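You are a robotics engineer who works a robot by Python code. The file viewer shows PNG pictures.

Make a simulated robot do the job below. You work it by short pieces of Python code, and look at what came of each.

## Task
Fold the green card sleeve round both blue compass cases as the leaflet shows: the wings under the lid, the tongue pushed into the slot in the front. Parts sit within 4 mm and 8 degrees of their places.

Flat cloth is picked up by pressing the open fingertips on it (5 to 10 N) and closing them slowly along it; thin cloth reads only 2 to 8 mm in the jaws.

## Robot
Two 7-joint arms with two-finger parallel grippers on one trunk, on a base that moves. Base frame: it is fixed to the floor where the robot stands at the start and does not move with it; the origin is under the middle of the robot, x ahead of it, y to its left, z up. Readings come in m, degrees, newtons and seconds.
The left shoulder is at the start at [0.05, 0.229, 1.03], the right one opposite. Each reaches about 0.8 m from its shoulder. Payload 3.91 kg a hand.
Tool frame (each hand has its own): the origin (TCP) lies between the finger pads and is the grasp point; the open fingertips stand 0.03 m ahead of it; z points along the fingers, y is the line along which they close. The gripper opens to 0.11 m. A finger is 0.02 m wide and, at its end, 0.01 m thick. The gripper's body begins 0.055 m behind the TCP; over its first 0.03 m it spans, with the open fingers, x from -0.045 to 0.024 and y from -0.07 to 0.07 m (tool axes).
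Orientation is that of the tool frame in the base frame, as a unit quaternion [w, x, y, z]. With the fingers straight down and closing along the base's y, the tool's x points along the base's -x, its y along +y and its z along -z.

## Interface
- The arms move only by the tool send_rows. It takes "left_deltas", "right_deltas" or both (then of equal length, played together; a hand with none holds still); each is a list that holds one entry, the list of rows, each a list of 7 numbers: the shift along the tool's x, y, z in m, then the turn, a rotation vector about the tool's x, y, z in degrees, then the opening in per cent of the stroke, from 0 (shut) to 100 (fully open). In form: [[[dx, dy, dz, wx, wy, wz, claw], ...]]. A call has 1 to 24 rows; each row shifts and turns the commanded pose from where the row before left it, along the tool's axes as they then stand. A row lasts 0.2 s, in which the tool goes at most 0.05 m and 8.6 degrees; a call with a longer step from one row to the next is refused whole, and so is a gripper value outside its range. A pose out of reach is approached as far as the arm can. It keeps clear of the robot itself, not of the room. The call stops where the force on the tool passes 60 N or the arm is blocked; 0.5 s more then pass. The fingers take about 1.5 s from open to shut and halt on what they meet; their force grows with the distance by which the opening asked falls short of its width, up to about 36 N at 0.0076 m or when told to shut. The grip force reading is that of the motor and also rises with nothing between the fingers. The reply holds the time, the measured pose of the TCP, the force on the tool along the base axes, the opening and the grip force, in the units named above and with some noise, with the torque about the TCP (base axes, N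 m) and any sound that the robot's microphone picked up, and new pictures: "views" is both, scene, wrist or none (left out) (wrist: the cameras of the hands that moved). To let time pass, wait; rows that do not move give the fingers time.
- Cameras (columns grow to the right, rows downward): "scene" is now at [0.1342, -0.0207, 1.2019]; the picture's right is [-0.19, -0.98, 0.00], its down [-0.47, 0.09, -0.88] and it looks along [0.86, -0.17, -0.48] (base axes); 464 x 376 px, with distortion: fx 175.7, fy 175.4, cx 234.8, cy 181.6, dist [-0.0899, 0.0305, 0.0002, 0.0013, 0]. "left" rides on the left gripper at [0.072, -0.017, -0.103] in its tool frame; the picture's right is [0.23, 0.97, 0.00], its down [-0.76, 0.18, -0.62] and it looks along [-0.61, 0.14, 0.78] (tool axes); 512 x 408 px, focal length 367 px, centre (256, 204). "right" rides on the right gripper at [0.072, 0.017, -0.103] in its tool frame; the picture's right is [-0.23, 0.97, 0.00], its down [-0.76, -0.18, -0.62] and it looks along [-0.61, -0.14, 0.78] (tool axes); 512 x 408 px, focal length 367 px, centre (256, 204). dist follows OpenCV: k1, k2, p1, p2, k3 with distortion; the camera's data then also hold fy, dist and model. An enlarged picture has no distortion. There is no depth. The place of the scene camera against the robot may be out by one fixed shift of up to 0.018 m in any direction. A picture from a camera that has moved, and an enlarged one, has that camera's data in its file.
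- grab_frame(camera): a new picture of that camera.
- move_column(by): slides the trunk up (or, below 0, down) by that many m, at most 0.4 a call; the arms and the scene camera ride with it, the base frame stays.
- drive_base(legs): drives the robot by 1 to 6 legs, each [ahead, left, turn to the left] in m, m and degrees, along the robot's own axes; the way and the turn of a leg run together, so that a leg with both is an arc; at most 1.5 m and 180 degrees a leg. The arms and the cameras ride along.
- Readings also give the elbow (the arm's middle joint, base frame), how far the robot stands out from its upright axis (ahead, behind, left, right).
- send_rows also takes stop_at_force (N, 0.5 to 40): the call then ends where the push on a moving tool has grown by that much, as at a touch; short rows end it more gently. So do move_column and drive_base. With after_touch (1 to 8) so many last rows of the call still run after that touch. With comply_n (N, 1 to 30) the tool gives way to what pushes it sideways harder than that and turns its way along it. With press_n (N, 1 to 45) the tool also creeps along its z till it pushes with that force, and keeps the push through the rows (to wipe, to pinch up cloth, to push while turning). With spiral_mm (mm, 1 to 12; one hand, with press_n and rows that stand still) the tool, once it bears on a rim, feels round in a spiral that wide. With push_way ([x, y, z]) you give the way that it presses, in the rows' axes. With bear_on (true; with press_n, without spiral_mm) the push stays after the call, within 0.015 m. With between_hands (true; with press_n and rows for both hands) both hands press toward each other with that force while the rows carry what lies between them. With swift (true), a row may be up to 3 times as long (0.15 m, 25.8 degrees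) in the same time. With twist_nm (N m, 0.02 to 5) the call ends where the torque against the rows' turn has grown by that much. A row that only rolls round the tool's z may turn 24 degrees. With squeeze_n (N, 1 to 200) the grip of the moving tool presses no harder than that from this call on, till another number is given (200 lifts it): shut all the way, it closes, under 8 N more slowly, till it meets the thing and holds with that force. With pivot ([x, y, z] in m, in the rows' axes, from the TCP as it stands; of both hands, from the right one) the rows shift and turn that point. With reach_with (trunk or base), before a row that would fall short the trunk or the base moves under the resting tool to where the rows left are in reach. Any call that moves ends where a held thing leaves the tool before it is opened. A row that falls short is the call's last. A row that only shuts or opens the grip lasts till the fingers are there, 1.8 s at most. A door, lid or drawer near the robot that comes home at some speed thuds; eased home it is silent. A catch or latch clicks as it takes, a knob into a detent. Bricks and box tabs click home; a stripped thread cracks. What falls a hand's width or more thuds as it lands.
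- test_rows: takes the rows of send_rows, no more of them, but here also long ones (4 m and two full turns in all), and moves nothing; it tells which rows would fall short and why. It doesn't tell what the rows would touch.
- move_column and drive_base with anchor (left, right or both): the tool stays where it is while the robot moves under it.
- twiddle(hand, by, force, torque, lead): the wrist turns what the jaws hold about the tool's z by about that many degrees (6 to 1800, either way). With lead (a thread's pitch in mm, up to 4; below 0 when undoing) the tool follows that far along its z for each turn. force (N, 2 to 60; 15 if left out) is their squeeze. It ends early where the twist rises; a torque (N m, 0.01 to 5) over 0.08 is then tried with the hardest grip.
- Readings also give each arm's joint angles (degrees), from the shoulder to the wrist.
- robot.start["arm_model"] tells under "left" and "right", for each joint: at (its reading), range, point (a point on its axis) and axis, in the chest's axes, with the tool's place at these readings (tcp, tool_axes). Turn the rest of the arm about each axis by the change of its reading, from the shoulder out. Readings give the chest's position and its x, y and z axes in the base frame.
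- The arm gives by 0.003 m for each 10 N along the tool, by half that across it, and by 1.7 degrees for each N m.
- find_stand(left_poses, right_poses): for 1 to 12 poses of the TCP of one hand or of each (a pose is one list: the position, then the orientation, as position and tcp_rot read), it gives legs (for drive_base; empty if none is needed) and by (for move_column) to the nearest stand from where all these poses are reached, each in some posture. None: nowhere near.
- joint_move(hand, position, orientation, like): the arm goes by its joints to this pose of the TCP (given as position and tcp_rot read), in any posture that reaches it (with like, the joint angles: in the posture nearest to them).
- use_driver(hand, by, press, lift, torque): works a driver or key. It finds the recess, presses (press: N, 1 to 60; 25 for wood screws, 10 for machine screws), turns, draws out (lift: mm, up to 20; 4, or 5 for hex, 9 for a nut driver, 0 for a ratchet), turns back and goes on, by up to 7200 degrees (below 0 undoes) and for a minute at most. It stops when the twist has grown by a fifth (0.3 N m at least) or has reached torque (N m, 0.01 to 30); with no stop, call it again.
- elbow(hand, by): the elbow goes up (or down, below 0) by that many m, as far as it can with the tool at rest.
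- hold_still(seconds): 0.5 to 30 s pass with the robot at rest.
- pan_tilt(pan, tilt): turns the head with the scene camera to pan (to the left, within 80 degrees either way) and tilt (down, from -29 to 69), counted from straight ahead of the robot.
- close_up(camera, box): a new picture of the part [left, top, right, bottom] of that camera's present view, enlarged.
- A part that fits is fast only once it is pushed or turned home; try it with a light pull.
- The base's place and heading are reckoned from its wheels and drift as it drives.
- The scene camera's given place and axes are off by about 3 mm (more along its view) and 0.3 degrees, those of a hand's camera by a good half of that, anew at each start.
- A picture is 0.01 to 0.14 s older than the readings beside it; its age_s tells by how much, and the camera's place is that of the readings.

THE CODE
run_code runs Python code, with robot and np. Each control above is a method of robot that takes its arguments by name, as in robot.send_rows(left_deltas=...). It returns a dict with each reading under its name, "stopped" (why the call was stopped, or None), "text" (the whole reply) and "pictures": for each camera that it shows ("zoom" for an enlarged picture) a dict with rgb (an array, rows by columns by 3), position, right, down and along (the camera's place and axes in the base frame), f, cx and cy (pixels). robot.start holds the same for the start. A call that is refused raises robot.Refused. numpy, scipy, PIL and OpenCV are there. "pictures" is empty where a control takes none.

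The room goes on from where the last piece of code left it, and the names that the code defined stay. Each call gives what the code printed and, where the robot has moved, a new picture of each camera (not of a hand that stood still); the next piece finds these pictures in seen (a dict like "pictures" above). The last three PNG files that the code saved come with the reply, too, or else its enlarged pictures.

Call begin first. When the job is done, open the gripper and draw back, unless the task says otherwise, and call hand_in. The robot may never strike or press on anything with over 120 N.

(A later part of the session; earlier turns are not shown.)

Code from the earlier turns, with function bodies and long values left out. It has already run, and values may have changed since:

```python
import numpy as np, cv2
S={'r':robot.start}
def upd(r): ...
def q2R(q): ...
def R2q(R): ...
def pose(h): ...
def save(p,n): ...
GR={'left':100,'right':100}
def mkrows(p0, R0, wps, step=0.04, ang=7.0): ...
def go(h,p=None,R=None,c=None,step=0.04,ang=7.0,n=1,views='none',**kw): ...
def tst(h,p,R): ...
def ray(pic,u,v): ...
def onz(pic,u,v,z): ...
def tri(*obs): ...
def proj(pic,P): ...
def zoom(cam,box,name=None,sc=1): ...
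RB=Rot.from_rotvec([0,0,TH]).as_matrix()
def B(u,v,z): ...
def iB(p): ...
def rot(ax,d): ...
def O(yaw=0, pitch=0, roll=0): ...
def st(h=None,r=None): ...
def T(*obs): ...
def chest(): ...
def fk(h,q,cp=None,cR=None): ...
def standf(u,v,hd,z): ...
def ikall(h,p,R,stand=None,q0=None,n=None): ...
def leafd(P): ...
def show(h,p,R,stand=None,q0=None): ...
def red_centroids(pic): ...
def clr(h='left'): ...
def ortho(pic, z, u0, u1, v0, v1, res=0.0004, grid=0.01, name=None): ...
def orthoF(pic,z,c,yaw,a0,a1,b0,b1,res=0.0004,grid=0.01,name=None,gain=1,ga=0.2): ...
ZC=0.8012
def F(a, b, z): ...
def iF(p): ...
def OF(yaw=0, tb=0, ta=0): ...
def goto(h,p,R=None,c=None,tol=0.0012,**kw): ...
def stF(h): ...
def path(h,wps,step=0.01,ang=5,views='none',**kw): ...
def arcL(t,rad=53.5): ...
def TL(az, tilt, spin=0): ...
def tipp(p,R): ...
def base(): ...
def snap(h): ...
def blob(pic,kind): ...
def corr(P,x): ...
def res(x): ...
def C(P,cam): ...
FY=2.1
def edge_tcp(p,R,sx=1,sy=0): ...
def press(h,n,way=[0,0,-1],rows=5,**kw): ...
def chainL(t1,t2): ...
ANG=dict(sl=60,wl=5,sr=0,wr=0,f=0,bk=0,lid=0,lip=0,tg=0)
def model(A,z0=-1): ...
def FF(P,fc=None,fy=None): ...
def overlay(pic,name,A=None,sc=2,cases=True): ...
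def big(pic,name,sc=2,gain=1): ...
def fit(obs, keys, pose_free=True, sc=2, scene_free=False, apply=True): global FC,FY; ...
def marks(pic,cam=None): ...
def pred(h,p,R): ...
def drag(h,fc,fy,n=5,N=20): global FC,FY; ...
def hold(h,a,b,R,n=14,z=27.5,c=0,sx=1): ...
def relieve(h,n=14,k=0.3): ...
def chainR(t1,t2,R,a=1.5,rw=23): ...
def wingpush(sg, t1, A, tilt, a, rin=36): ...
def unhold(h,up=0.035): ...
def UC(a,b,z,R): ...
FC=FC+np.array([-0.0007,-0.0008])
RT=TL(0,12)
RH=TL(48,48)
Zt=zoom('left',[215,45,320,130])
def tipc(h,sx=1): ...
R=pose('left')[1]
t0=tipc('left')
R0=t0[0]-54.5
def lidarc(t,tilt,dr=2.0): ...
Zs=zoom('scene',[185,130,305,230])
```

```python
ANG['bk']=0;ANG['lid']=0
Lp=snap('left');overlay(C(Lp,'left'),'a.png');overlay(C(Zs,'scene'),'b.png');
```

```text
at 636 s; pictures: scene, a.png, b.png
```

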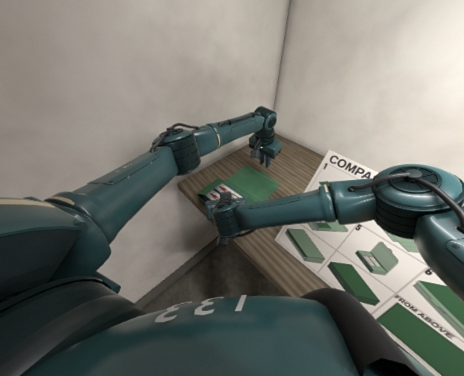

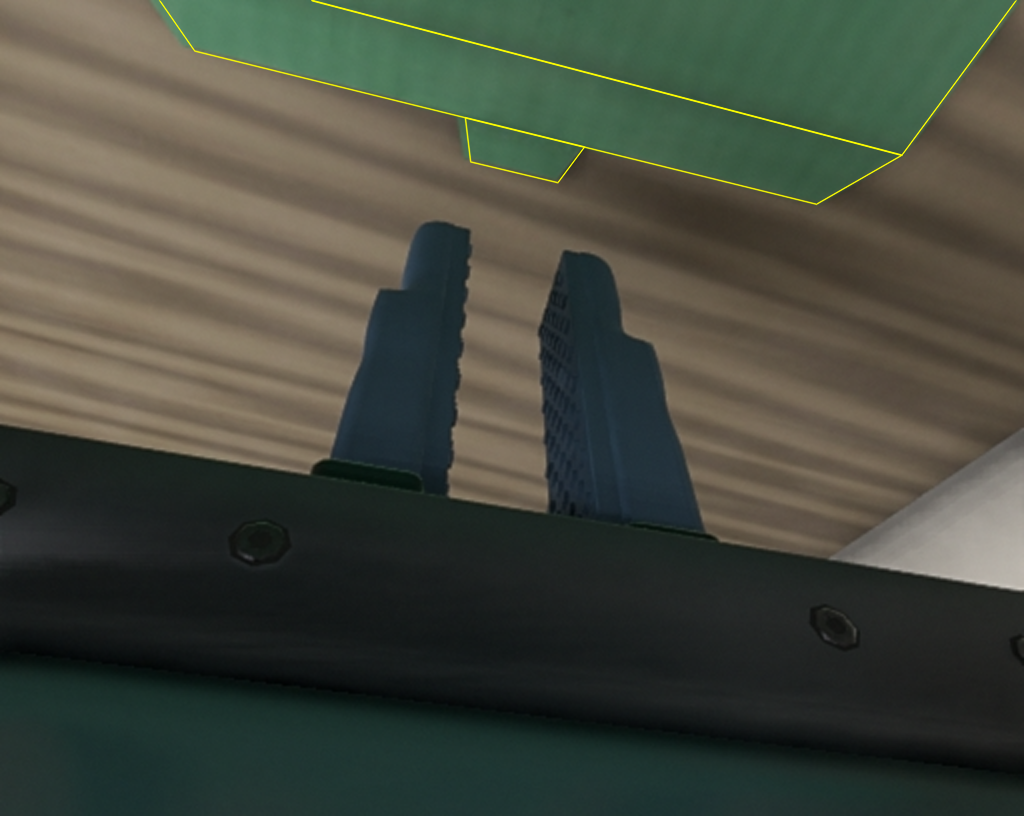

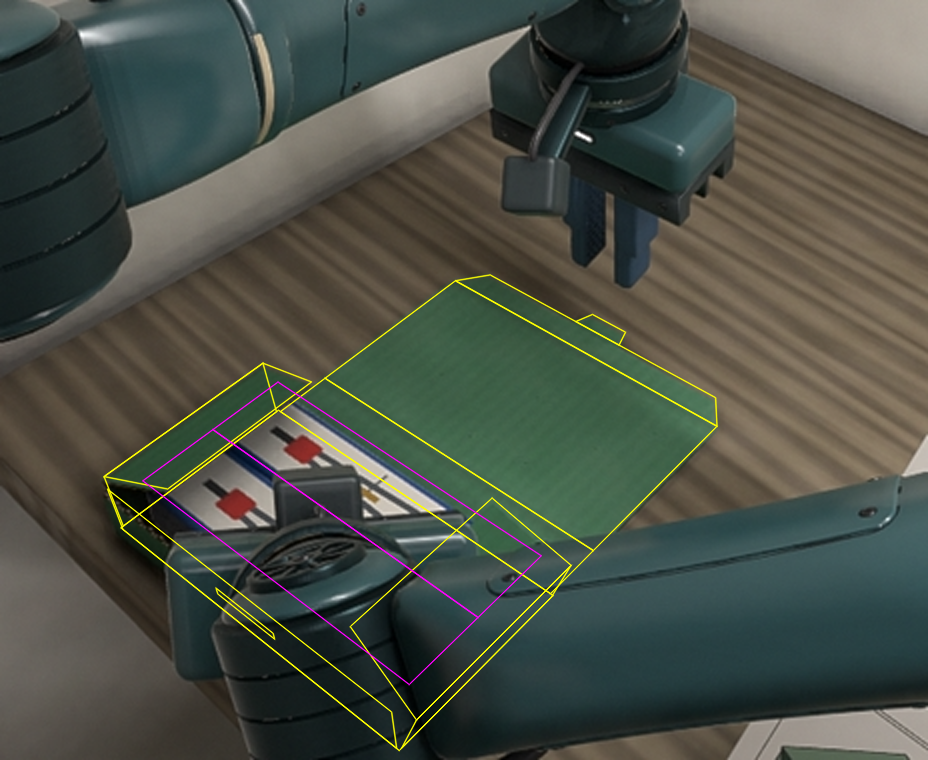

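```python
p,R=pose('right')
r=go('right',p+[0,0,0.0035],R,step=0.001);r=upd(robot.hold_still(seconds=0.6));stF('right');print(tipc('right'))
RT=TL(0,12)
r=go('left',c=42)
r=go('left',edge_tcp(F(222.5,-0.7,12),RT),RT,step=0.008,stop_at_force=3)
Lp=snap('left');orthoF(C(Lp,'left'),ZC,FC,FY,0.18,0.26,-0.06,0.06,0.00015,name='b.png',gain=1.5);print(tipc('left'))
```

```text
right p [0.5598 0.4682 0.856 ] z [ 0.452  0.593 -0.666] y [-0.796  0.605 -0.001] F [0.3 0.1 5.8] w 0.0002 gf 27.9 el [0.62 0.13 1.12] j [  85  -15 -119   86 -148   61  -78] stop None t 637.1
right F-frame [-29.4 -20.7  54.8] z [ 0.501  0.552 -0.666] y [-0.741  0.671 -0.001] force [-0.   0.2  6.5] w 0.0002 gf 28.2 None []
[-18.86453369  -9.06790639  27.35819144]
left p [0.8046 0.509  0.8786] z [ 0.227  0.02  -0.974] y [-0.087  0.996 -0.   ] F [-0.4 -0.4  1.3] w 0.0461 gf 0.0 el [0.46 0.5  1.09] j [ 76  11 -76  39  71 -74   8] stop None t 638.5
left p [0.8124 0.5107 0.8462] z [ 0.203  0.021 -0.979] y [-0.086  0.996  0.003] F [ 0.9 -0.7 -0.3] w 0.0461 gf 0.0 el [0.48 0.46 1.08] j [ 75   2 -75  21  71 -70  -2] stop None t 640.7
[ 2.22283653e+02 -1.66072314e-01  1.36824050e+01]
at 641 s; pictures: scene, left, b.png
```

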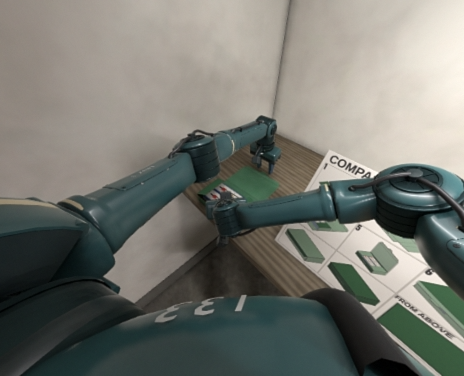

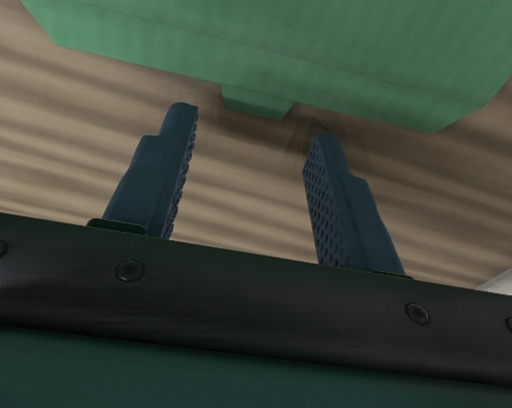

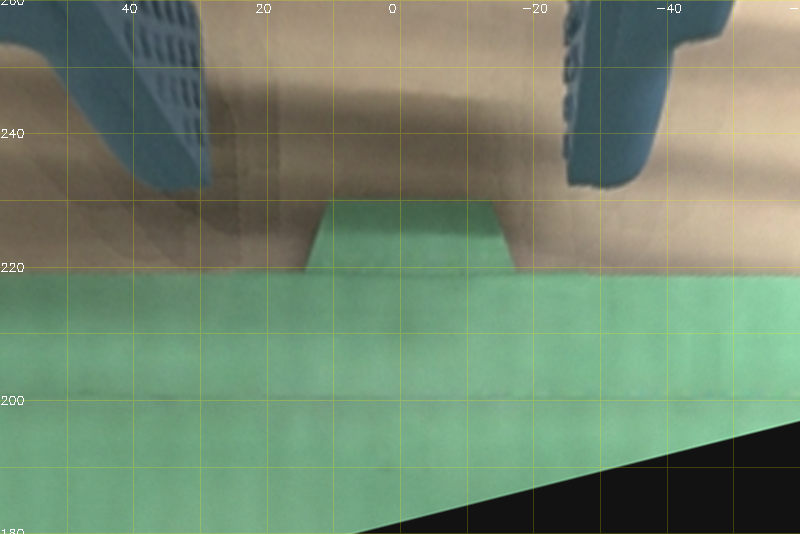

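```python
def nudge(h,d,n=2,**kw):
    # shift in blank axes (mm), relative to the commanded pose
    R=pose(h)[1];w=RB@rot('z',FY)@np.array(d,float)/1000
    r=upd(robot.send_rows(**{h+'_deltas':[[[*map(float,R.T@w/n),0,0,0,GR[h]]]*n]},**kw));return r
nudge('right',[0,0,2.5]);r=upd(robot.hold_still(seconds=0.6));stF('right');print(tipc('right'))
r=go('left',edge_tcp(F(222,-1.4,3),RT),RT,step=0.003,stop_at_force=3)
r=go('left',edge_tcp(F(222,-1.4,-5),RT),RT,step=0.0007,stop_at_force=3);print(tipc('left'))
R=pose('left')[1]
r=upd(robot.send_rows(left_deltas=[[[0,0,0,0,0,0,42]]*3+[[0,0,0,0,0,0,15]]*14],press_n=3,push_way=[float(x) for x in R.T@np.array([0,0,-1.])],squeeze_n=6,views='wrist'));GR['left']=15;stF('left');print(tipc('left'))
big(zoom('left',[190,50,340,170]),'a.png',1.5,1.3)
nudge('left',[0,0,6],6);r=upd(robot.hold_still(seconds=0.6));stF('left');print(tipc('left'))
big(zoom('left',[190,50,340,170]),'b.png',1.5,1.3)
nudge('left',[-0.8,0,10],8);r=upd(robot.hold_still(seconds=0.6));stF('left');print(tipc('left'))
big(zoom('left',[190,50,340,170]),'c.png',1.5,1.3)
```

```text
right F-frame [-28.8 -21.5  55.7] z [ 0.497  0.55  -0.671] y [-0.741  0.671  0.001] force [ 0.  -0.6 -0.8] w 0.0002 gf 28.1 None []
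[-18.42062164  -9.94748521  28.1519003 ]
left p [0.8117 0.5069 0.8358] z [ 0.213  0.012 -0.977] y [-0.083  0.997 -0.006] F [-0.1  0.1 -0.2] w 0.0461 gf 0.0 el [0.48 0.46 1.08] j [ 74   2 -74  21  71 -68  -1] stop None t 644.4
left p [0.8105 0.5095 0.8308] z [ 0.204  0.019 -0.979] y [-0.086  0.996  0.001] F [-0.6  0.2  0.7] w 0.0461 gf 0.1 el [0.48 0.45 1.08] j [ 74   1 -74  19  71 -68  -2] stop stopped in row 10 (left hand): the force on the tool changed by as much as was asked; the commanded pose now lies on the row's line, as far along as the tool got t 646.9
[220.16123214  -1.0011873   -1.81044277]
left F-frame [224.1  -1.3  29.5] z [ 0.207 -0.    -0.978] y [-0.     1.    -0.001] force [ 1.  -0.6  1.6] w 0.0298 gf 6.4 None []
[220.49808217  -1.29703014  -1.91849973]
left F-frame [2.248e+02 1.000e-01 3.510e+01] z [ 0.206  0.002 -0.978] y [-0.001  1.     0.001] force [-0.5  0.3  0.1] w 0.03 gf 6.2 None []
[2.21167514e+02 1.71913883e-01 3.68240499e+00]
left F-frame [222.5  -0.8  45.7] z [ 0.206  0.002 -0.978] y [-0.001  1.     0.001] force [ 0.6 -0.   0.3] w 0.0299 gf 5.6 None []
[218.93754827  -0.80135435  14.28240499]
at 657 s; pictures: scene, left, a.png, b.png, c.png
```

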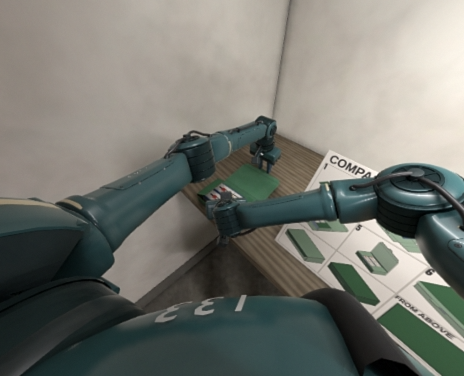

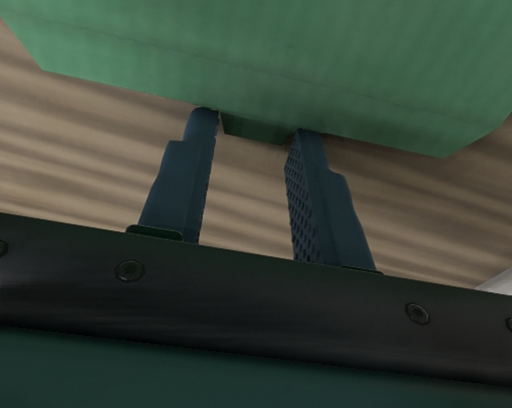

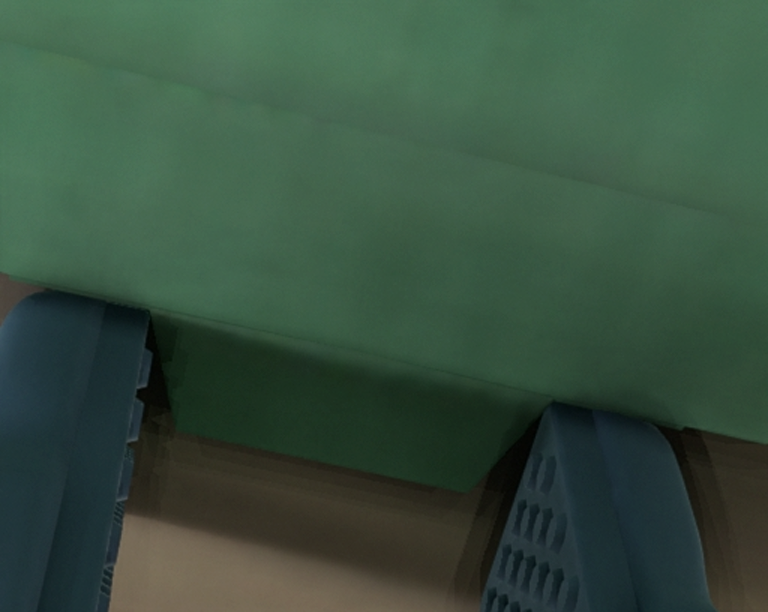

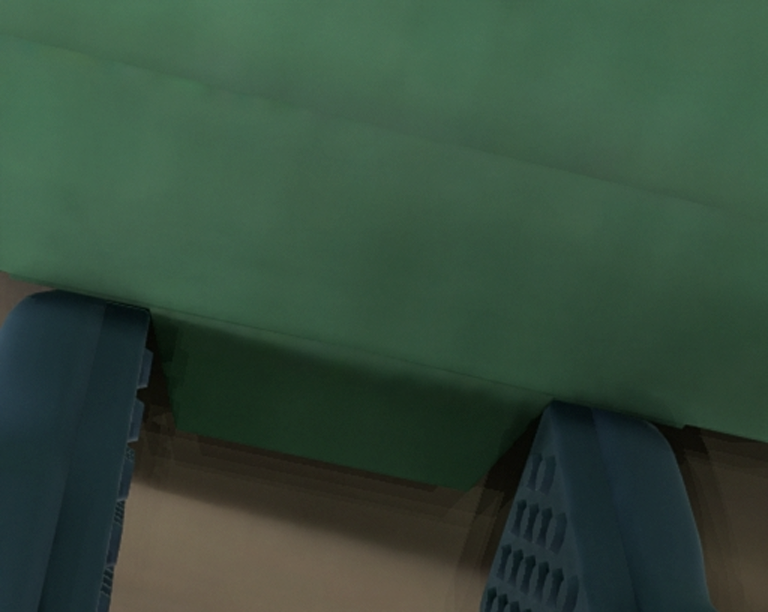

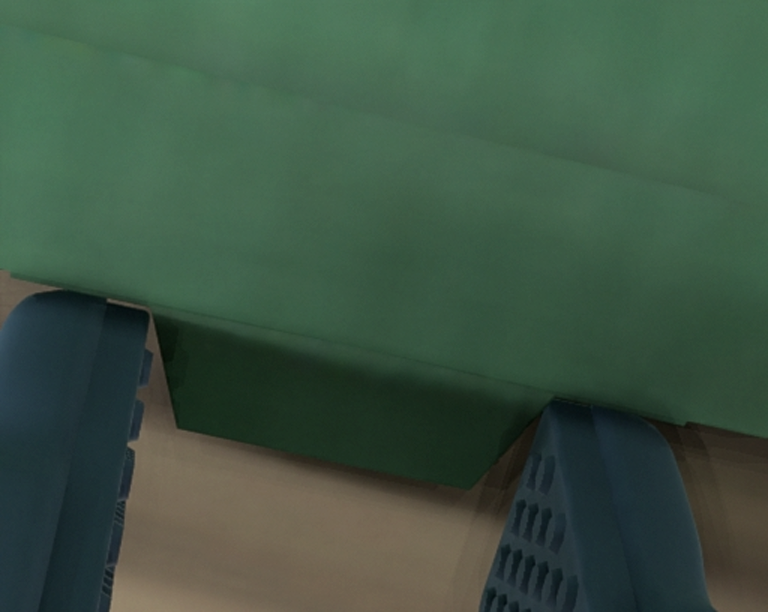

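```python
t0=np.array([220.5,-1,-1.9]);R0=165.5
def lidarc(t,tilt,rr=165.5):
    R=TL(0,tilt);tr=np.radians(t)
    return edge_tcp(F(54.5+rr*np.cos(tr),-1,-1.9+rr*np.sin(tr)),R),R
r=path('left',[lidarc(t,12) for t in np.arange(8,41,2)],step=0.007,views='wrist');clr()
r=upd(robot.hold_still(seconds=0.5));stF('left');stF('right')
Zs=zoom('scene',[185,130,305,230]);ANG['bk']=30;ANG['lid']=12;overlay(C(Zs,'scene'),'b.png');
big(zoom('left',[190,50,340,170]),'c.png',1.5,1.3)
```

```text
left F-frame [216.   -1.6  80.6] z [ 0.212  0.006 -0.977] y [-0.001  1.     0.006] force [-1.3  0.2  0.5] w 0.0182 gf 0.1 stopped in row 8 (left hand): the held thing left the tool; the commanded pose is now the measured one []
leaf clearance 0.214 max v 0.512
left F-frame [215.5  -1.2  80.1] z [ 0.21   0.006 -0.978] y [-0.003  1.     0.006] force [ 0.1 -0.4  0.3] w 0.0182 gf 0.0 None []
right F-frame [-28.9 -21.4  55.7] z [ 0.497  0.55  -0.671] y [-0.741  0.671  0.001] force [ 1.   0.5 -0.2] w 0.0002 gf 28.6 None []
at 659 s; pictures: scene, left, b.png, c.png
```

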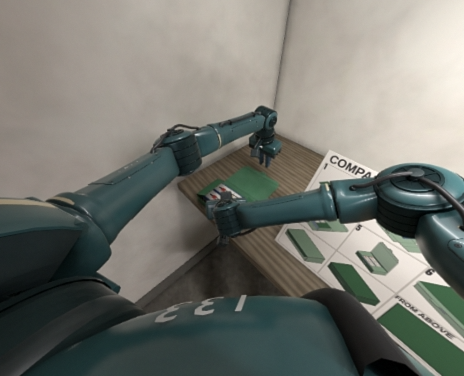

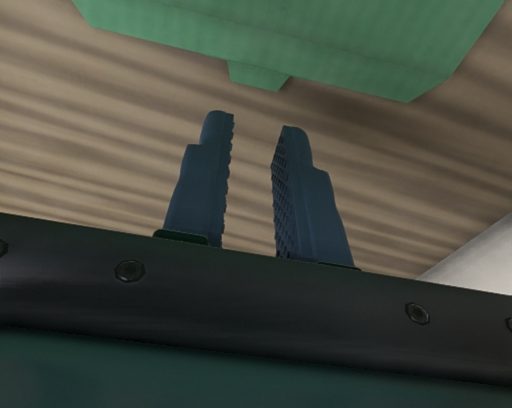

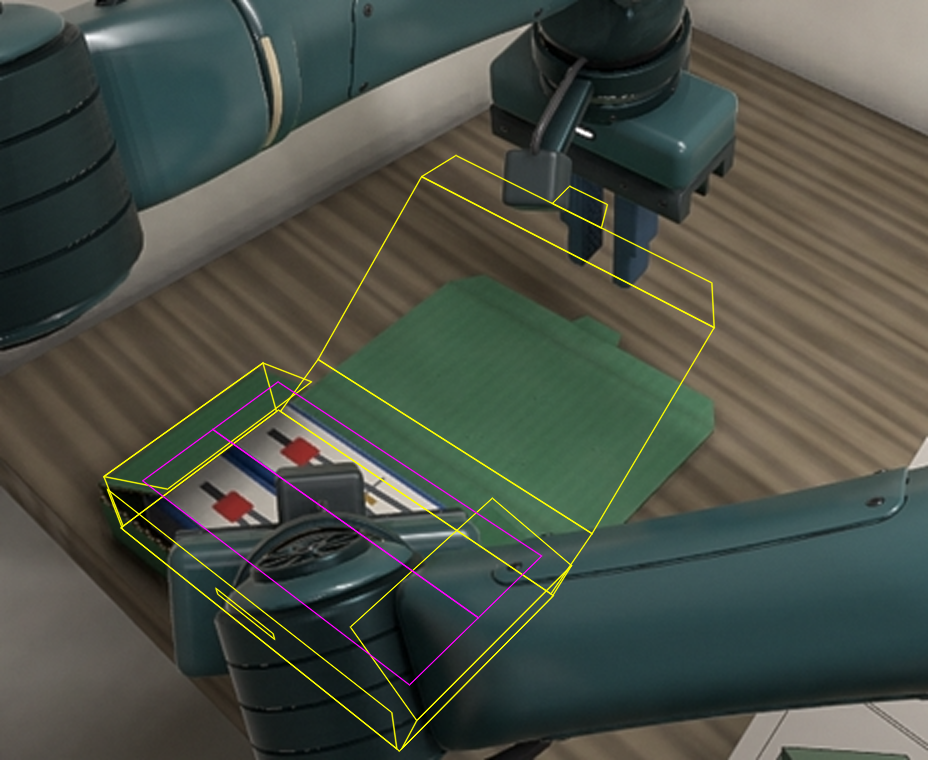

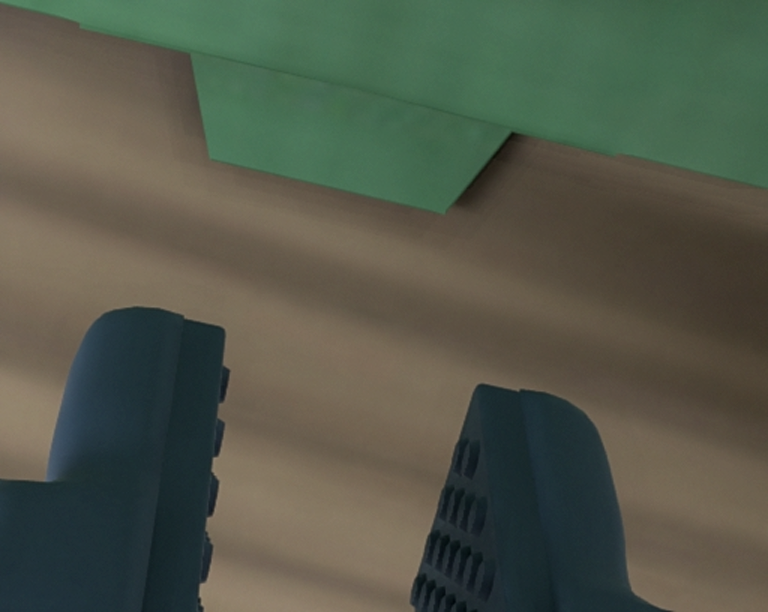

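```python
ANG['bk']=0;ANG['lid']=0
nudge('right',[0,0,6],3)
r=go('left',c=55)
RT=TL(0,14)
r=go('left',edge_tcp(F(226,0,8),RT),RT,step=0.01,stop_at_force=3)
r=go('left',edge_tcp(F(226,0,-5),RT),RT,step=0.0008,stop_at_force=2.5);print(tipc('left'))
nudge('left',[0,0,0.4],1)
r=nudge('left',[-22,0,0],16,views='wrist');stF('left');print(tipc('left'))
nudge('left',[5,0,0],3)
RT=TL(0,4)
r=go('left',edge_tcp(F(210,0,15),RT),RT,step=0.005);stF('left')
Lp=snap('left');orthoF(C(Lp,'left'),ZC,FC,FY,0.16,0.25,-0.1,0.1,0.0002,name='b.png',gain=1.5);print(tipc('left'))
Zs=zoom('scene',[185,130,305,230]);overlay(C(Zs,'scene'),'c.png');
```

```text
left p [0.8029 0.5084 0.8813] z [ 0.208  0.024 -0.978] y [-0.086  0.996  0.006] F [-0.4 -0.  -0.6] w 0.0598 gf 0.0 el [0.46 0.5  1.09] j [ 76  10 -74  38  69 -75   7] stop None t 660.5
left p [0.8136 0.5112 0.8401] z [ 0.238  0.016 -0.971] y [-0.085  0.996 -0.004] F [-0.3 -0.4  0.4] w 0.0598 gf 0.1 el [0.48 0.47 1.08] j [ 74   4 -72  24  68 -68   0] stop None t 662.6
left p [0.8144 0.5107 0.8307] z [ 0.241  0.021 -0.97 ] y [-0.087  0.996 -0.   ] F [ 0.4 -0.3  1. ] w 0.0598 gf 0.0 el [0.48 0.46 1.07] j [ 73   3 -72  22  68 -66  -1] stop stopped in row 15 (left hand): the force on the tool changed by as much as was asked; the commanded pose now lies on the row's line, as far along as the tool got t 666.1
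[225.40381615  -0.24397541  -2.02844962]
left F-frame [208.2   0.9  31.1] z [ 0.244  0.    -0.97 ] y [-0.002  1.    -0.   ] force [1.2 0.7 0.2] w 0.0598 gf 0.3 None []
[205.79467533   0.90031051  -0.43319833]
left p [0.8022 0.509  0.8406] z [ 0.131  0.016 -0.991] y [-0.087  0.996  0.004] F [-0.4 -0.3  0. ] w 0.0598 gf 0.0 el [0.49 0.42 1.09] j [ 77  -4 -71   8  69 -72  -8] stop None t 671.9
left F-frame [215.5  -0.9  39.4] z [ 0.132  0.004 -0.991] y [-0.001  1.     0.004] force [-0.5 -0.2  0. ] w 0.0598 gf 0.0 None []
[209.72471626  -0.90133474   8.34141945]
at 672 s; pictures: scene, right, left, b.png, c.png
```

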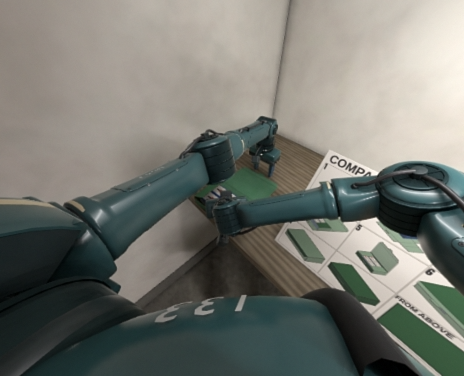

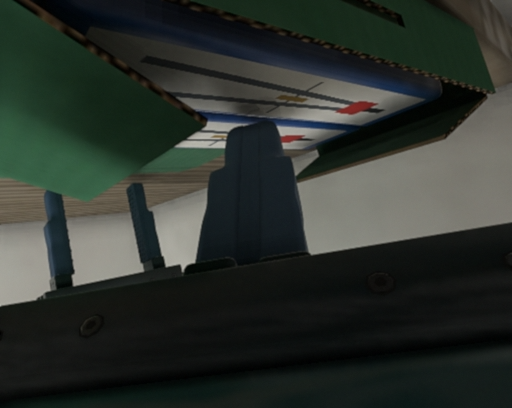

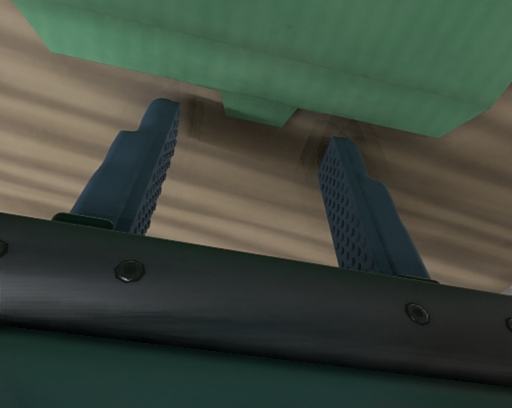

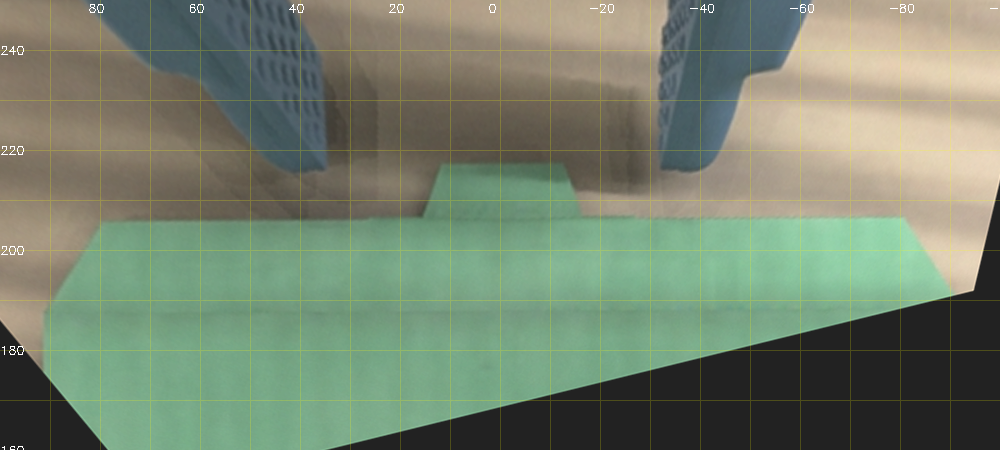

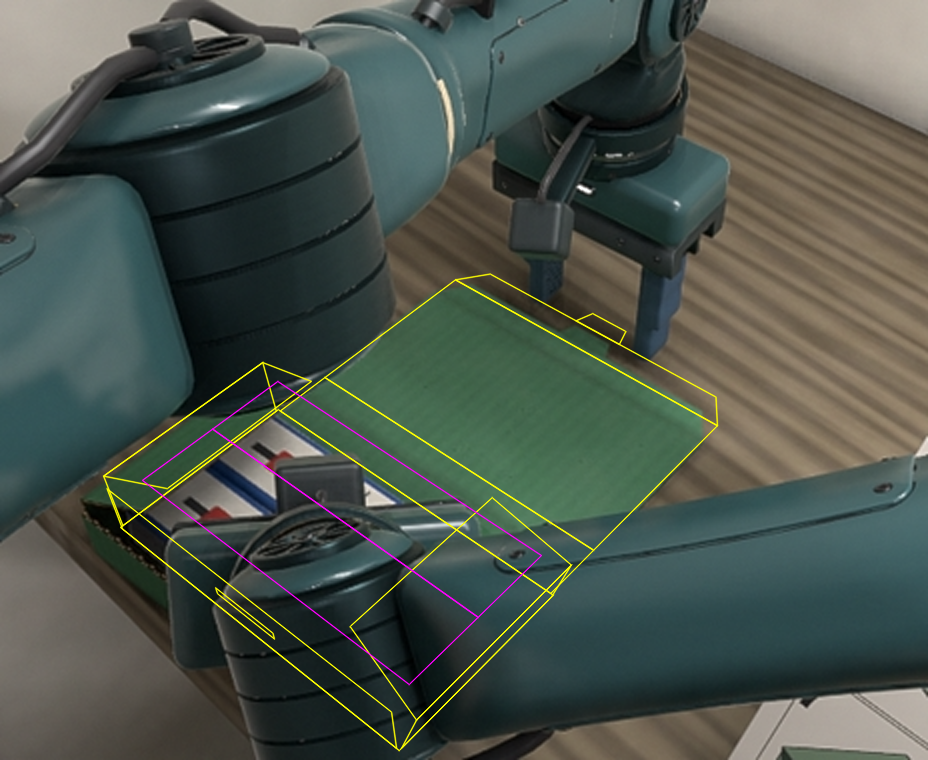

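```python
FC=FC+(rot('z',FY)@np.array([-12.8,-0.5,0]))[:2]/1000;FY+=0.2
r=go('right',edge_tcp(F(-19,-10,32),RH),RH,step=0.004)
r=go('right',edge_tcp(F(-19,-10,23),RH),RH,step=0.001,stop_at_force=3)
r=press('right',14);relieve('right',14)
RT=TL(0,9.5)
r=go('left',edge_tcp(F(223,0,4),RT),RT,step=0.003,stop_at_force=3)
r=go('left',edge_tcp(F(223,0,-5),RT),RT,step=0.0007,stop_at_force=2.5);print(tipc('left'))
r=nudge('left',[-7,0,0],12,stop_at_force=3);stF('left');print(tipc('left'))
def presspath(h,W,n,way,step=0.006,pre=2,**kw):
    p0,R0=pose(h);rows=[[0,0,0,0,0,0,GR[h]]]*pre+mkrows(p0,R0,[(w[0],w[1],GR[h]) for w in W],step,5)
    assert len(rows)<=24,len(rows)
    w=RB@rot('z',FY)@np.array(way,float)
    r=upd(robot.send_rows(**{h+'_deltas':[rows]},press_n=n,push_way=[float(x) for x in R0.T@w],**kw));stF(h);return r
t0=tipc('left');R0=t0[0]-54.5
def lidarc(t,tilt):
    R=TL(0,tilt);tr=np.radians(t)
    return edge_tcp(F(54.5+R0*np.cos(tr),t0[1],t0[2]+R0*np.sin(tr)),R),R
r=presspath('left',[lidarc(t,9.5) for t in np.arange(1,12.1,1)],3,[-1,0,0],pre=4,views='wrist');print(tipc('left'))
big(zoom('left',[120,30,400,210]),'c.png',1.5,1.3)
Zs=zoom('scene',[185,130,305,230]);ANG['bk']=7;ANG['lid']=6;overlay(C(Zs,'scene'),'b.png');
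```

```text
right p [0.5461 0.4655 0.8601] z [ 0.45   0.591 -0.67 ] y [-0.796  0.606  0.   ] F [ 0.2 -0.2 -0.6] w 0.0002 gf 27.7 el [0.61 0.14 1.12] j [  86  -16 -118   87 -148   63  -77] stop None t 673.4
right p [0.5473 0.4662 0.8558] z [ 0.45   0.591 -0.67 ] y [-0.796  0.606  0.   ] F [-0.3  0.2  0.3] w 0.0002 gf 28.1 el [0.61 0.13 1.12] j [  85  -16 -118   87 -148   62  -77] stop stopped in row 9 (right hand): the force on the tool changed by as much as was asked; the commanded pose now lies on the row's line, as far along as the tool got t 675.7
right F-frame [-29.5 -20.7  54.7] z [ 0.51   0.557 -0.656] y [-0.738  0.675  0.   ] force [ 0.1  0.5 14.1] w 0.0002 gf 27.6 None []
f [-0.   0.3 13.9]
right F-frame [-29.5 -20.8  54.7] z [ 0.508  0.557 -0.657] y [-0.739  0.674 -0.   ] force [-0.3 -0.3 13.9] w 0.0002 gf 28.5 None []
left p [0.8004 0.5112 0.8362] z [ 0.16   0.016 -0.987] y [-0.086  0.996  0.002] F [-0.   0.3  0.1] w 0.0598 gf 0.1 el [0.48 0.46 1.08] j [ 74   2 -73  21  69 -72  -2] stop None t 680.0
left p [0.8013 0.5093 0.8317] z [ 0.167  0.009 -0.986] y [-0.086  0.996 -0.005] F [1.  0.1 0. ] w 0.0602 gf 0.6 el [0.49 0.45 1.08] j [ 74   1 -72  18  69 -71  -3] stop stopped in row 10 (left hand): the force on the tool changed by as much as was asked; the commanded pose now lies on the row's line, as far along as the tool got t 682.5
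[222.65876108  -0.89343417  -0.74990126]
left F-frame [222.8  -1.7  30.7] z [ 0.169 -0.006 -0.986] y [ 0.003  1.    -0.005] force [ 2.6  0.6 -0.1] w 0.0602 gf 0.1 stopped in row 12 (left hand): the force on the tool changed by as much as was asked; the commanded pose now lies on the row's line, as far along as the tool got []
[218.0133894   -1.84640334  -0.55945033]
left F-frame [219.8   0.   63.2] z [ 0.162  0.002 -0.987] y [-0.006  1.     0.001] force [ 0.1  0.1 -0.3] w 0.0602 gf 0.0 None []
[2.14791544e+02 4.22987693e-02 3.19742963e+01]
at 689 s; pictures: scene, right, left, c.png, b.png
```

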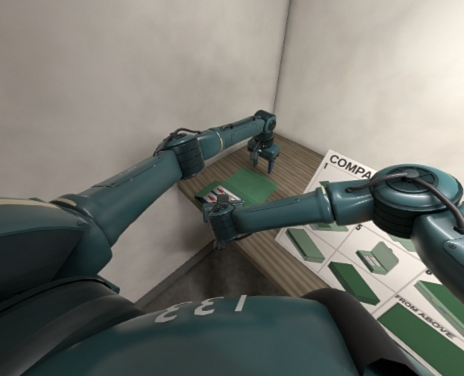

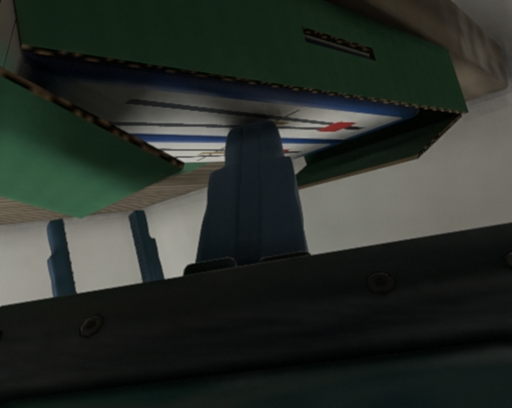

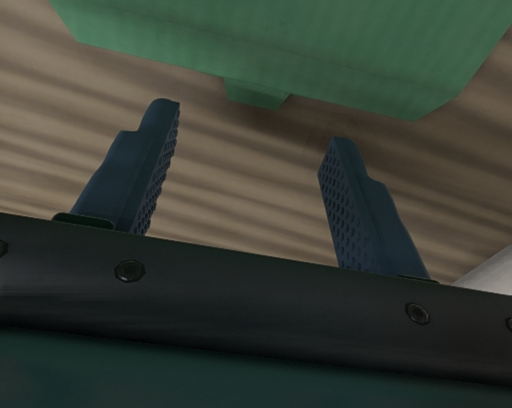

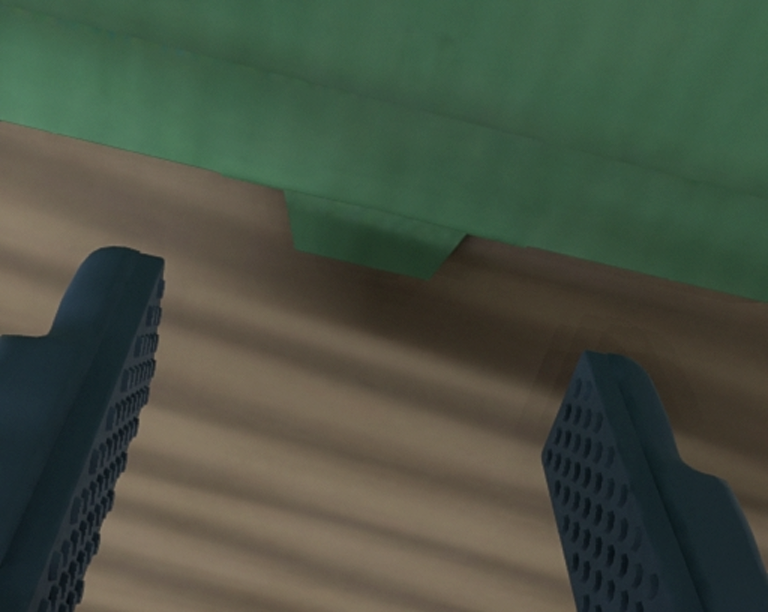

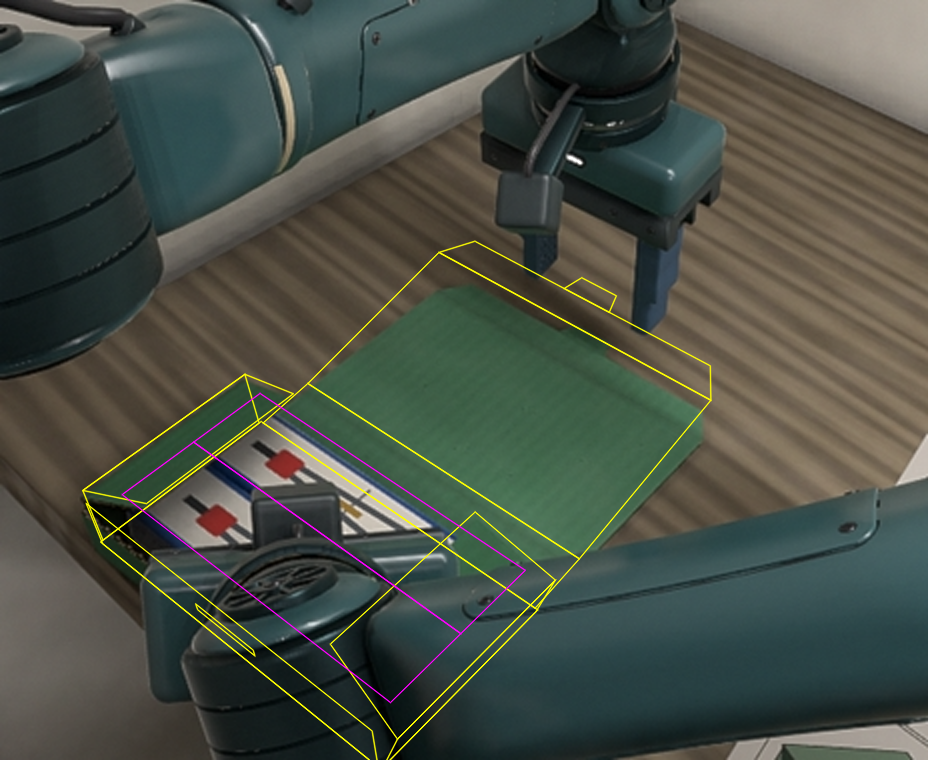

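```python
ANG['bk']=0;ANG['lid']=0
RK=OF(-90,0,-2.5)
def padE(p,R,sy=1,h='left'):
    return p-R[:,2]*0.03-R[:,1]*sy*S['r'][h+'_grip_width']/2
def padc(h='left',sy=1):
    p,R=pose(h);return iF(p+R[:,2]*0.03+R[:,1]*sy*S['r'][h+'_grip_width']/2).round(1)
r=go('left',F(180,0,90),OF(0),c=100)
r=go('left',F(175,0,85),RK);clr()
print(RK[:,1]@RB)
r=go('left',padE(F(235,0,10),RK),RK,step=0.01,stop_at_force=3);print(padc())
Lp=snap('left');overlay(C(Lp,'left'),'a.png');orthoF(C(Lp,'left'),ZC,FC,FY,0.17,0.26,-0.1,0.06,0.0002,name='b.png',gain=1.5);stF('right')
```

```text
left p [0.754  0.5043 0.893 ] z [-0.002 -0.    -1.   ] y [-0.087  0.996 -0.   ] F [0.7 0.9 0. ] w 0.1093 gf 0.0 el [0.46 0.51 1.09] j [ 76  13 -72  44  70 -90  10] stop None t 690.1
left p [0.7479 0.5071 0.886 ] z [-0.039  0.006 -0.999] y [ 0.996  0.083 -0.038] F [-0.8  0.1 -0.7] w 0.1093 gf 0.1 el [0.46 0.51 1.09] j [ 78  13 -77  42  74 -90 -81] stop None t 693.1
leaf clearance 0.215 max v 0.521
[ 0.99511864  0.08852259 -0.04361939]
left p [0.7558 0.505  0.8432] z [-0.038 -0.011 -0.999] y [ 0.995  0.096 -0.039] F [-0.6 -0.6  0. ] w 0.1093 gf 0.1 el [0.47 0.49 1.08] j [ 75   8 -77  32  73 -85 -86] stop None t 695.2
[235.2  -0.9   9.9]
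right F-frame [-29.4 -21.1  54.7] z [ 0.508  0.557 -0.657] y [-0.739  0.674 -0.   ] force [ 0.   0.  13.9] w 0.0002 gf 27.9 None []
at 696 s; pictures: scene, left, a.png, b.png
```

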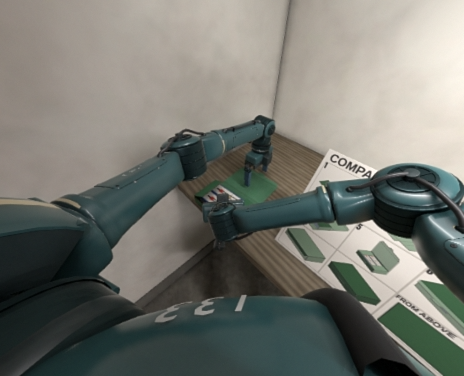

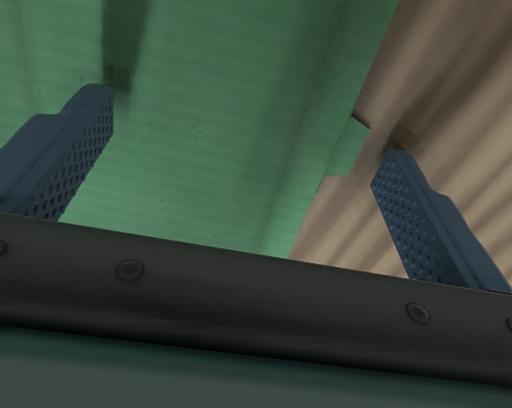

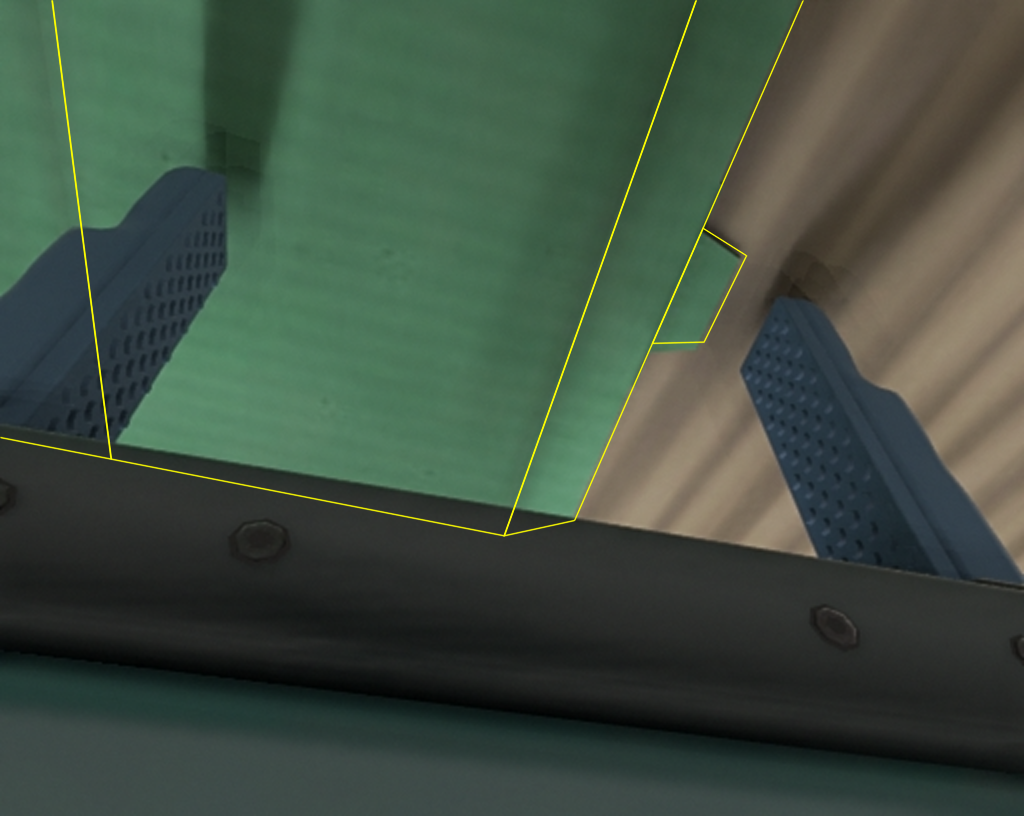

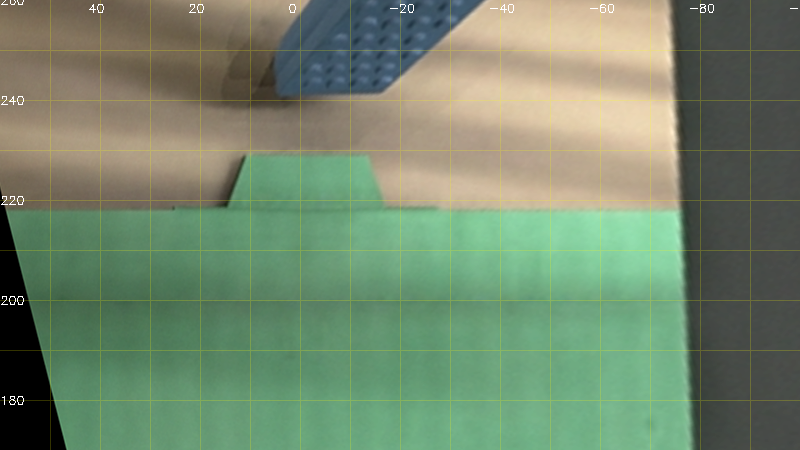

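```python
r=go('left',padE(F(232.5,-1,2),RK),RK,step=0.002,stop_at_force=3);print(padc())
r=go('left',padE(F(232.5,-1,-5),RK),RK,step=0.0006,stop_at_force=2.5);print(padc())
r=upd(robot.hold_still(seconds=0.6));stF('left')
def sh(name,box=[280,60,460,204],cam='left',sc=1.5,g=1.3): 
    z=zoom(cam,box);big(z,name,sc,g);return z
r=nudge('left',[-5,0,0],14,stop_at_force=2);r=upd(robot.hold_still(seconds=0.6));stF('left');print(padc());sh('a.png')
```

```text
left p [0.7546 0.5037 0.8356] z [-0.048 -0.007 -0.999] y [ 0.995  0.088 -0.048] F [-0.6  0.2 -0.6] w 0.1093 gf 0.0 el [0.47 0.48 1.07] j [ 74   7 -77  30  73 -85 -86] stop None t 696.9
[233.6  -2.3   1.8]
left p [0.7518 0.5063 0.8335] z [-0.048 -0.007 -0.999] y [ 0.995  0.089 -0.048] F [1.3 1.9 0.7] w 0.1094 gf 0.1 el [0.47 0.48 1.07] j [ 74   8 -77  32  73 -84 -86] stop stopped in row 9 (left hand): the force on the tool changed by as much as was asked; the commanded pose now lies on the row's line, as far along as the tool got t 699.2
[231.1   0.5  -0.3]
left F-frame [177.9   0.5  32.3] z [-0.048 -0.003 -0.999] y [ 0.999  0.    -0.048] force [-0.1  1.5  0.7] w 0.1094 gf 0.2 None []
left F-frame [175.2   0.6  31.6] z [-0.048 -0.003 -0.999] y [ 0.999 -0.001 -0.048] force [-0.5  0.4 -0.1] w 0.1094 gf 0.0 None []
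[228.4   0.5  -1. ]
at 704 s; pictures: scene, left, a.png
```

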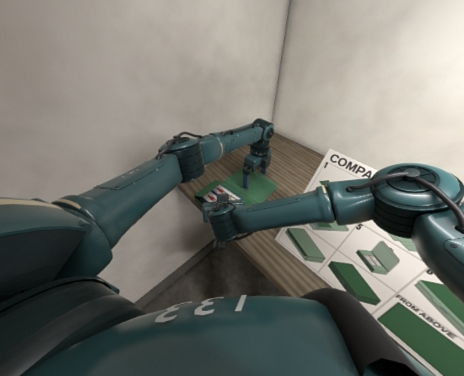

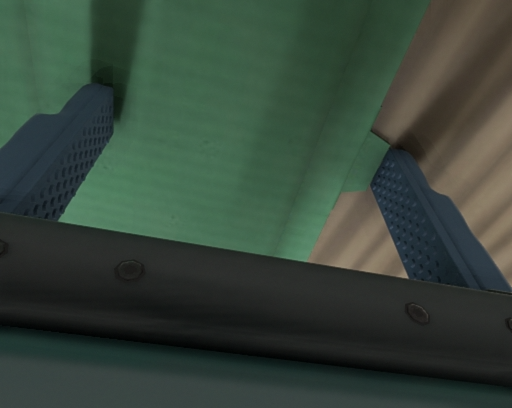

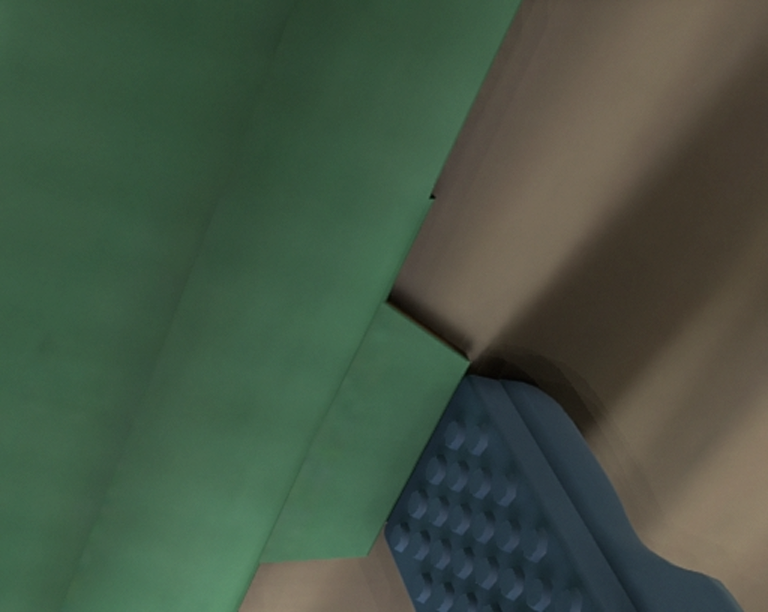

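```python
nudge('left',[-1,0,-0.3],2);r=upd(robot.hold_still(seconds=0.6));stF('left');print(padc());sh('a.png')
nudge('left',[-2,0,2.5],4);r=upd(robot.hold_still(seconds=0.6));stF('left');print(padc());sh('b.png')
nudge('left',[-2,0,2],4);r=upd(robot.hold_still(seconds=0.6));stF('left');print(padc());sh('c.png');stF('right')
```

```text
left F-frame [1.748e+02 1.000e-01 3.140e+01] z [-0.045 -0.003 -0.999] y [ 0.999 -0.003 -0.045] force [ 2.5 -1.  -0.4] w 0.1097 gf 1.6 None []
[ 2.283e+02 -1.000e-01 -1.100e+00]
left F-frame [174.9  -1.2  33. ] z [-0.04  -0.002 -0.999] y [ 0.999  0.    -0.04 ] force [ 5.9 -0.6  0. ] w 0.1098 gf 1.2 None []
[228.5  -1.3   0.8]
left F-frame [173.8   0.4  36.1] z [-0.037 -0.004 -0.999] y [ 0.999  0.    -0.037] force [ 7.1 -0.4  1.2] w 0.1098 gf 1.6 None []
[2.275e+02 2.000e-01 4.100e+00]
right F-frame [-29.4 -21.1  54.7] z [ 0.507  0.558 -0.657] y [-0.739  0.673  0.002] force [-0.5  0.4 14.6] w 0.0002 gf 28.0 None []
at 708 s; pictures: scene, left, a.png, b.png, c.png
```

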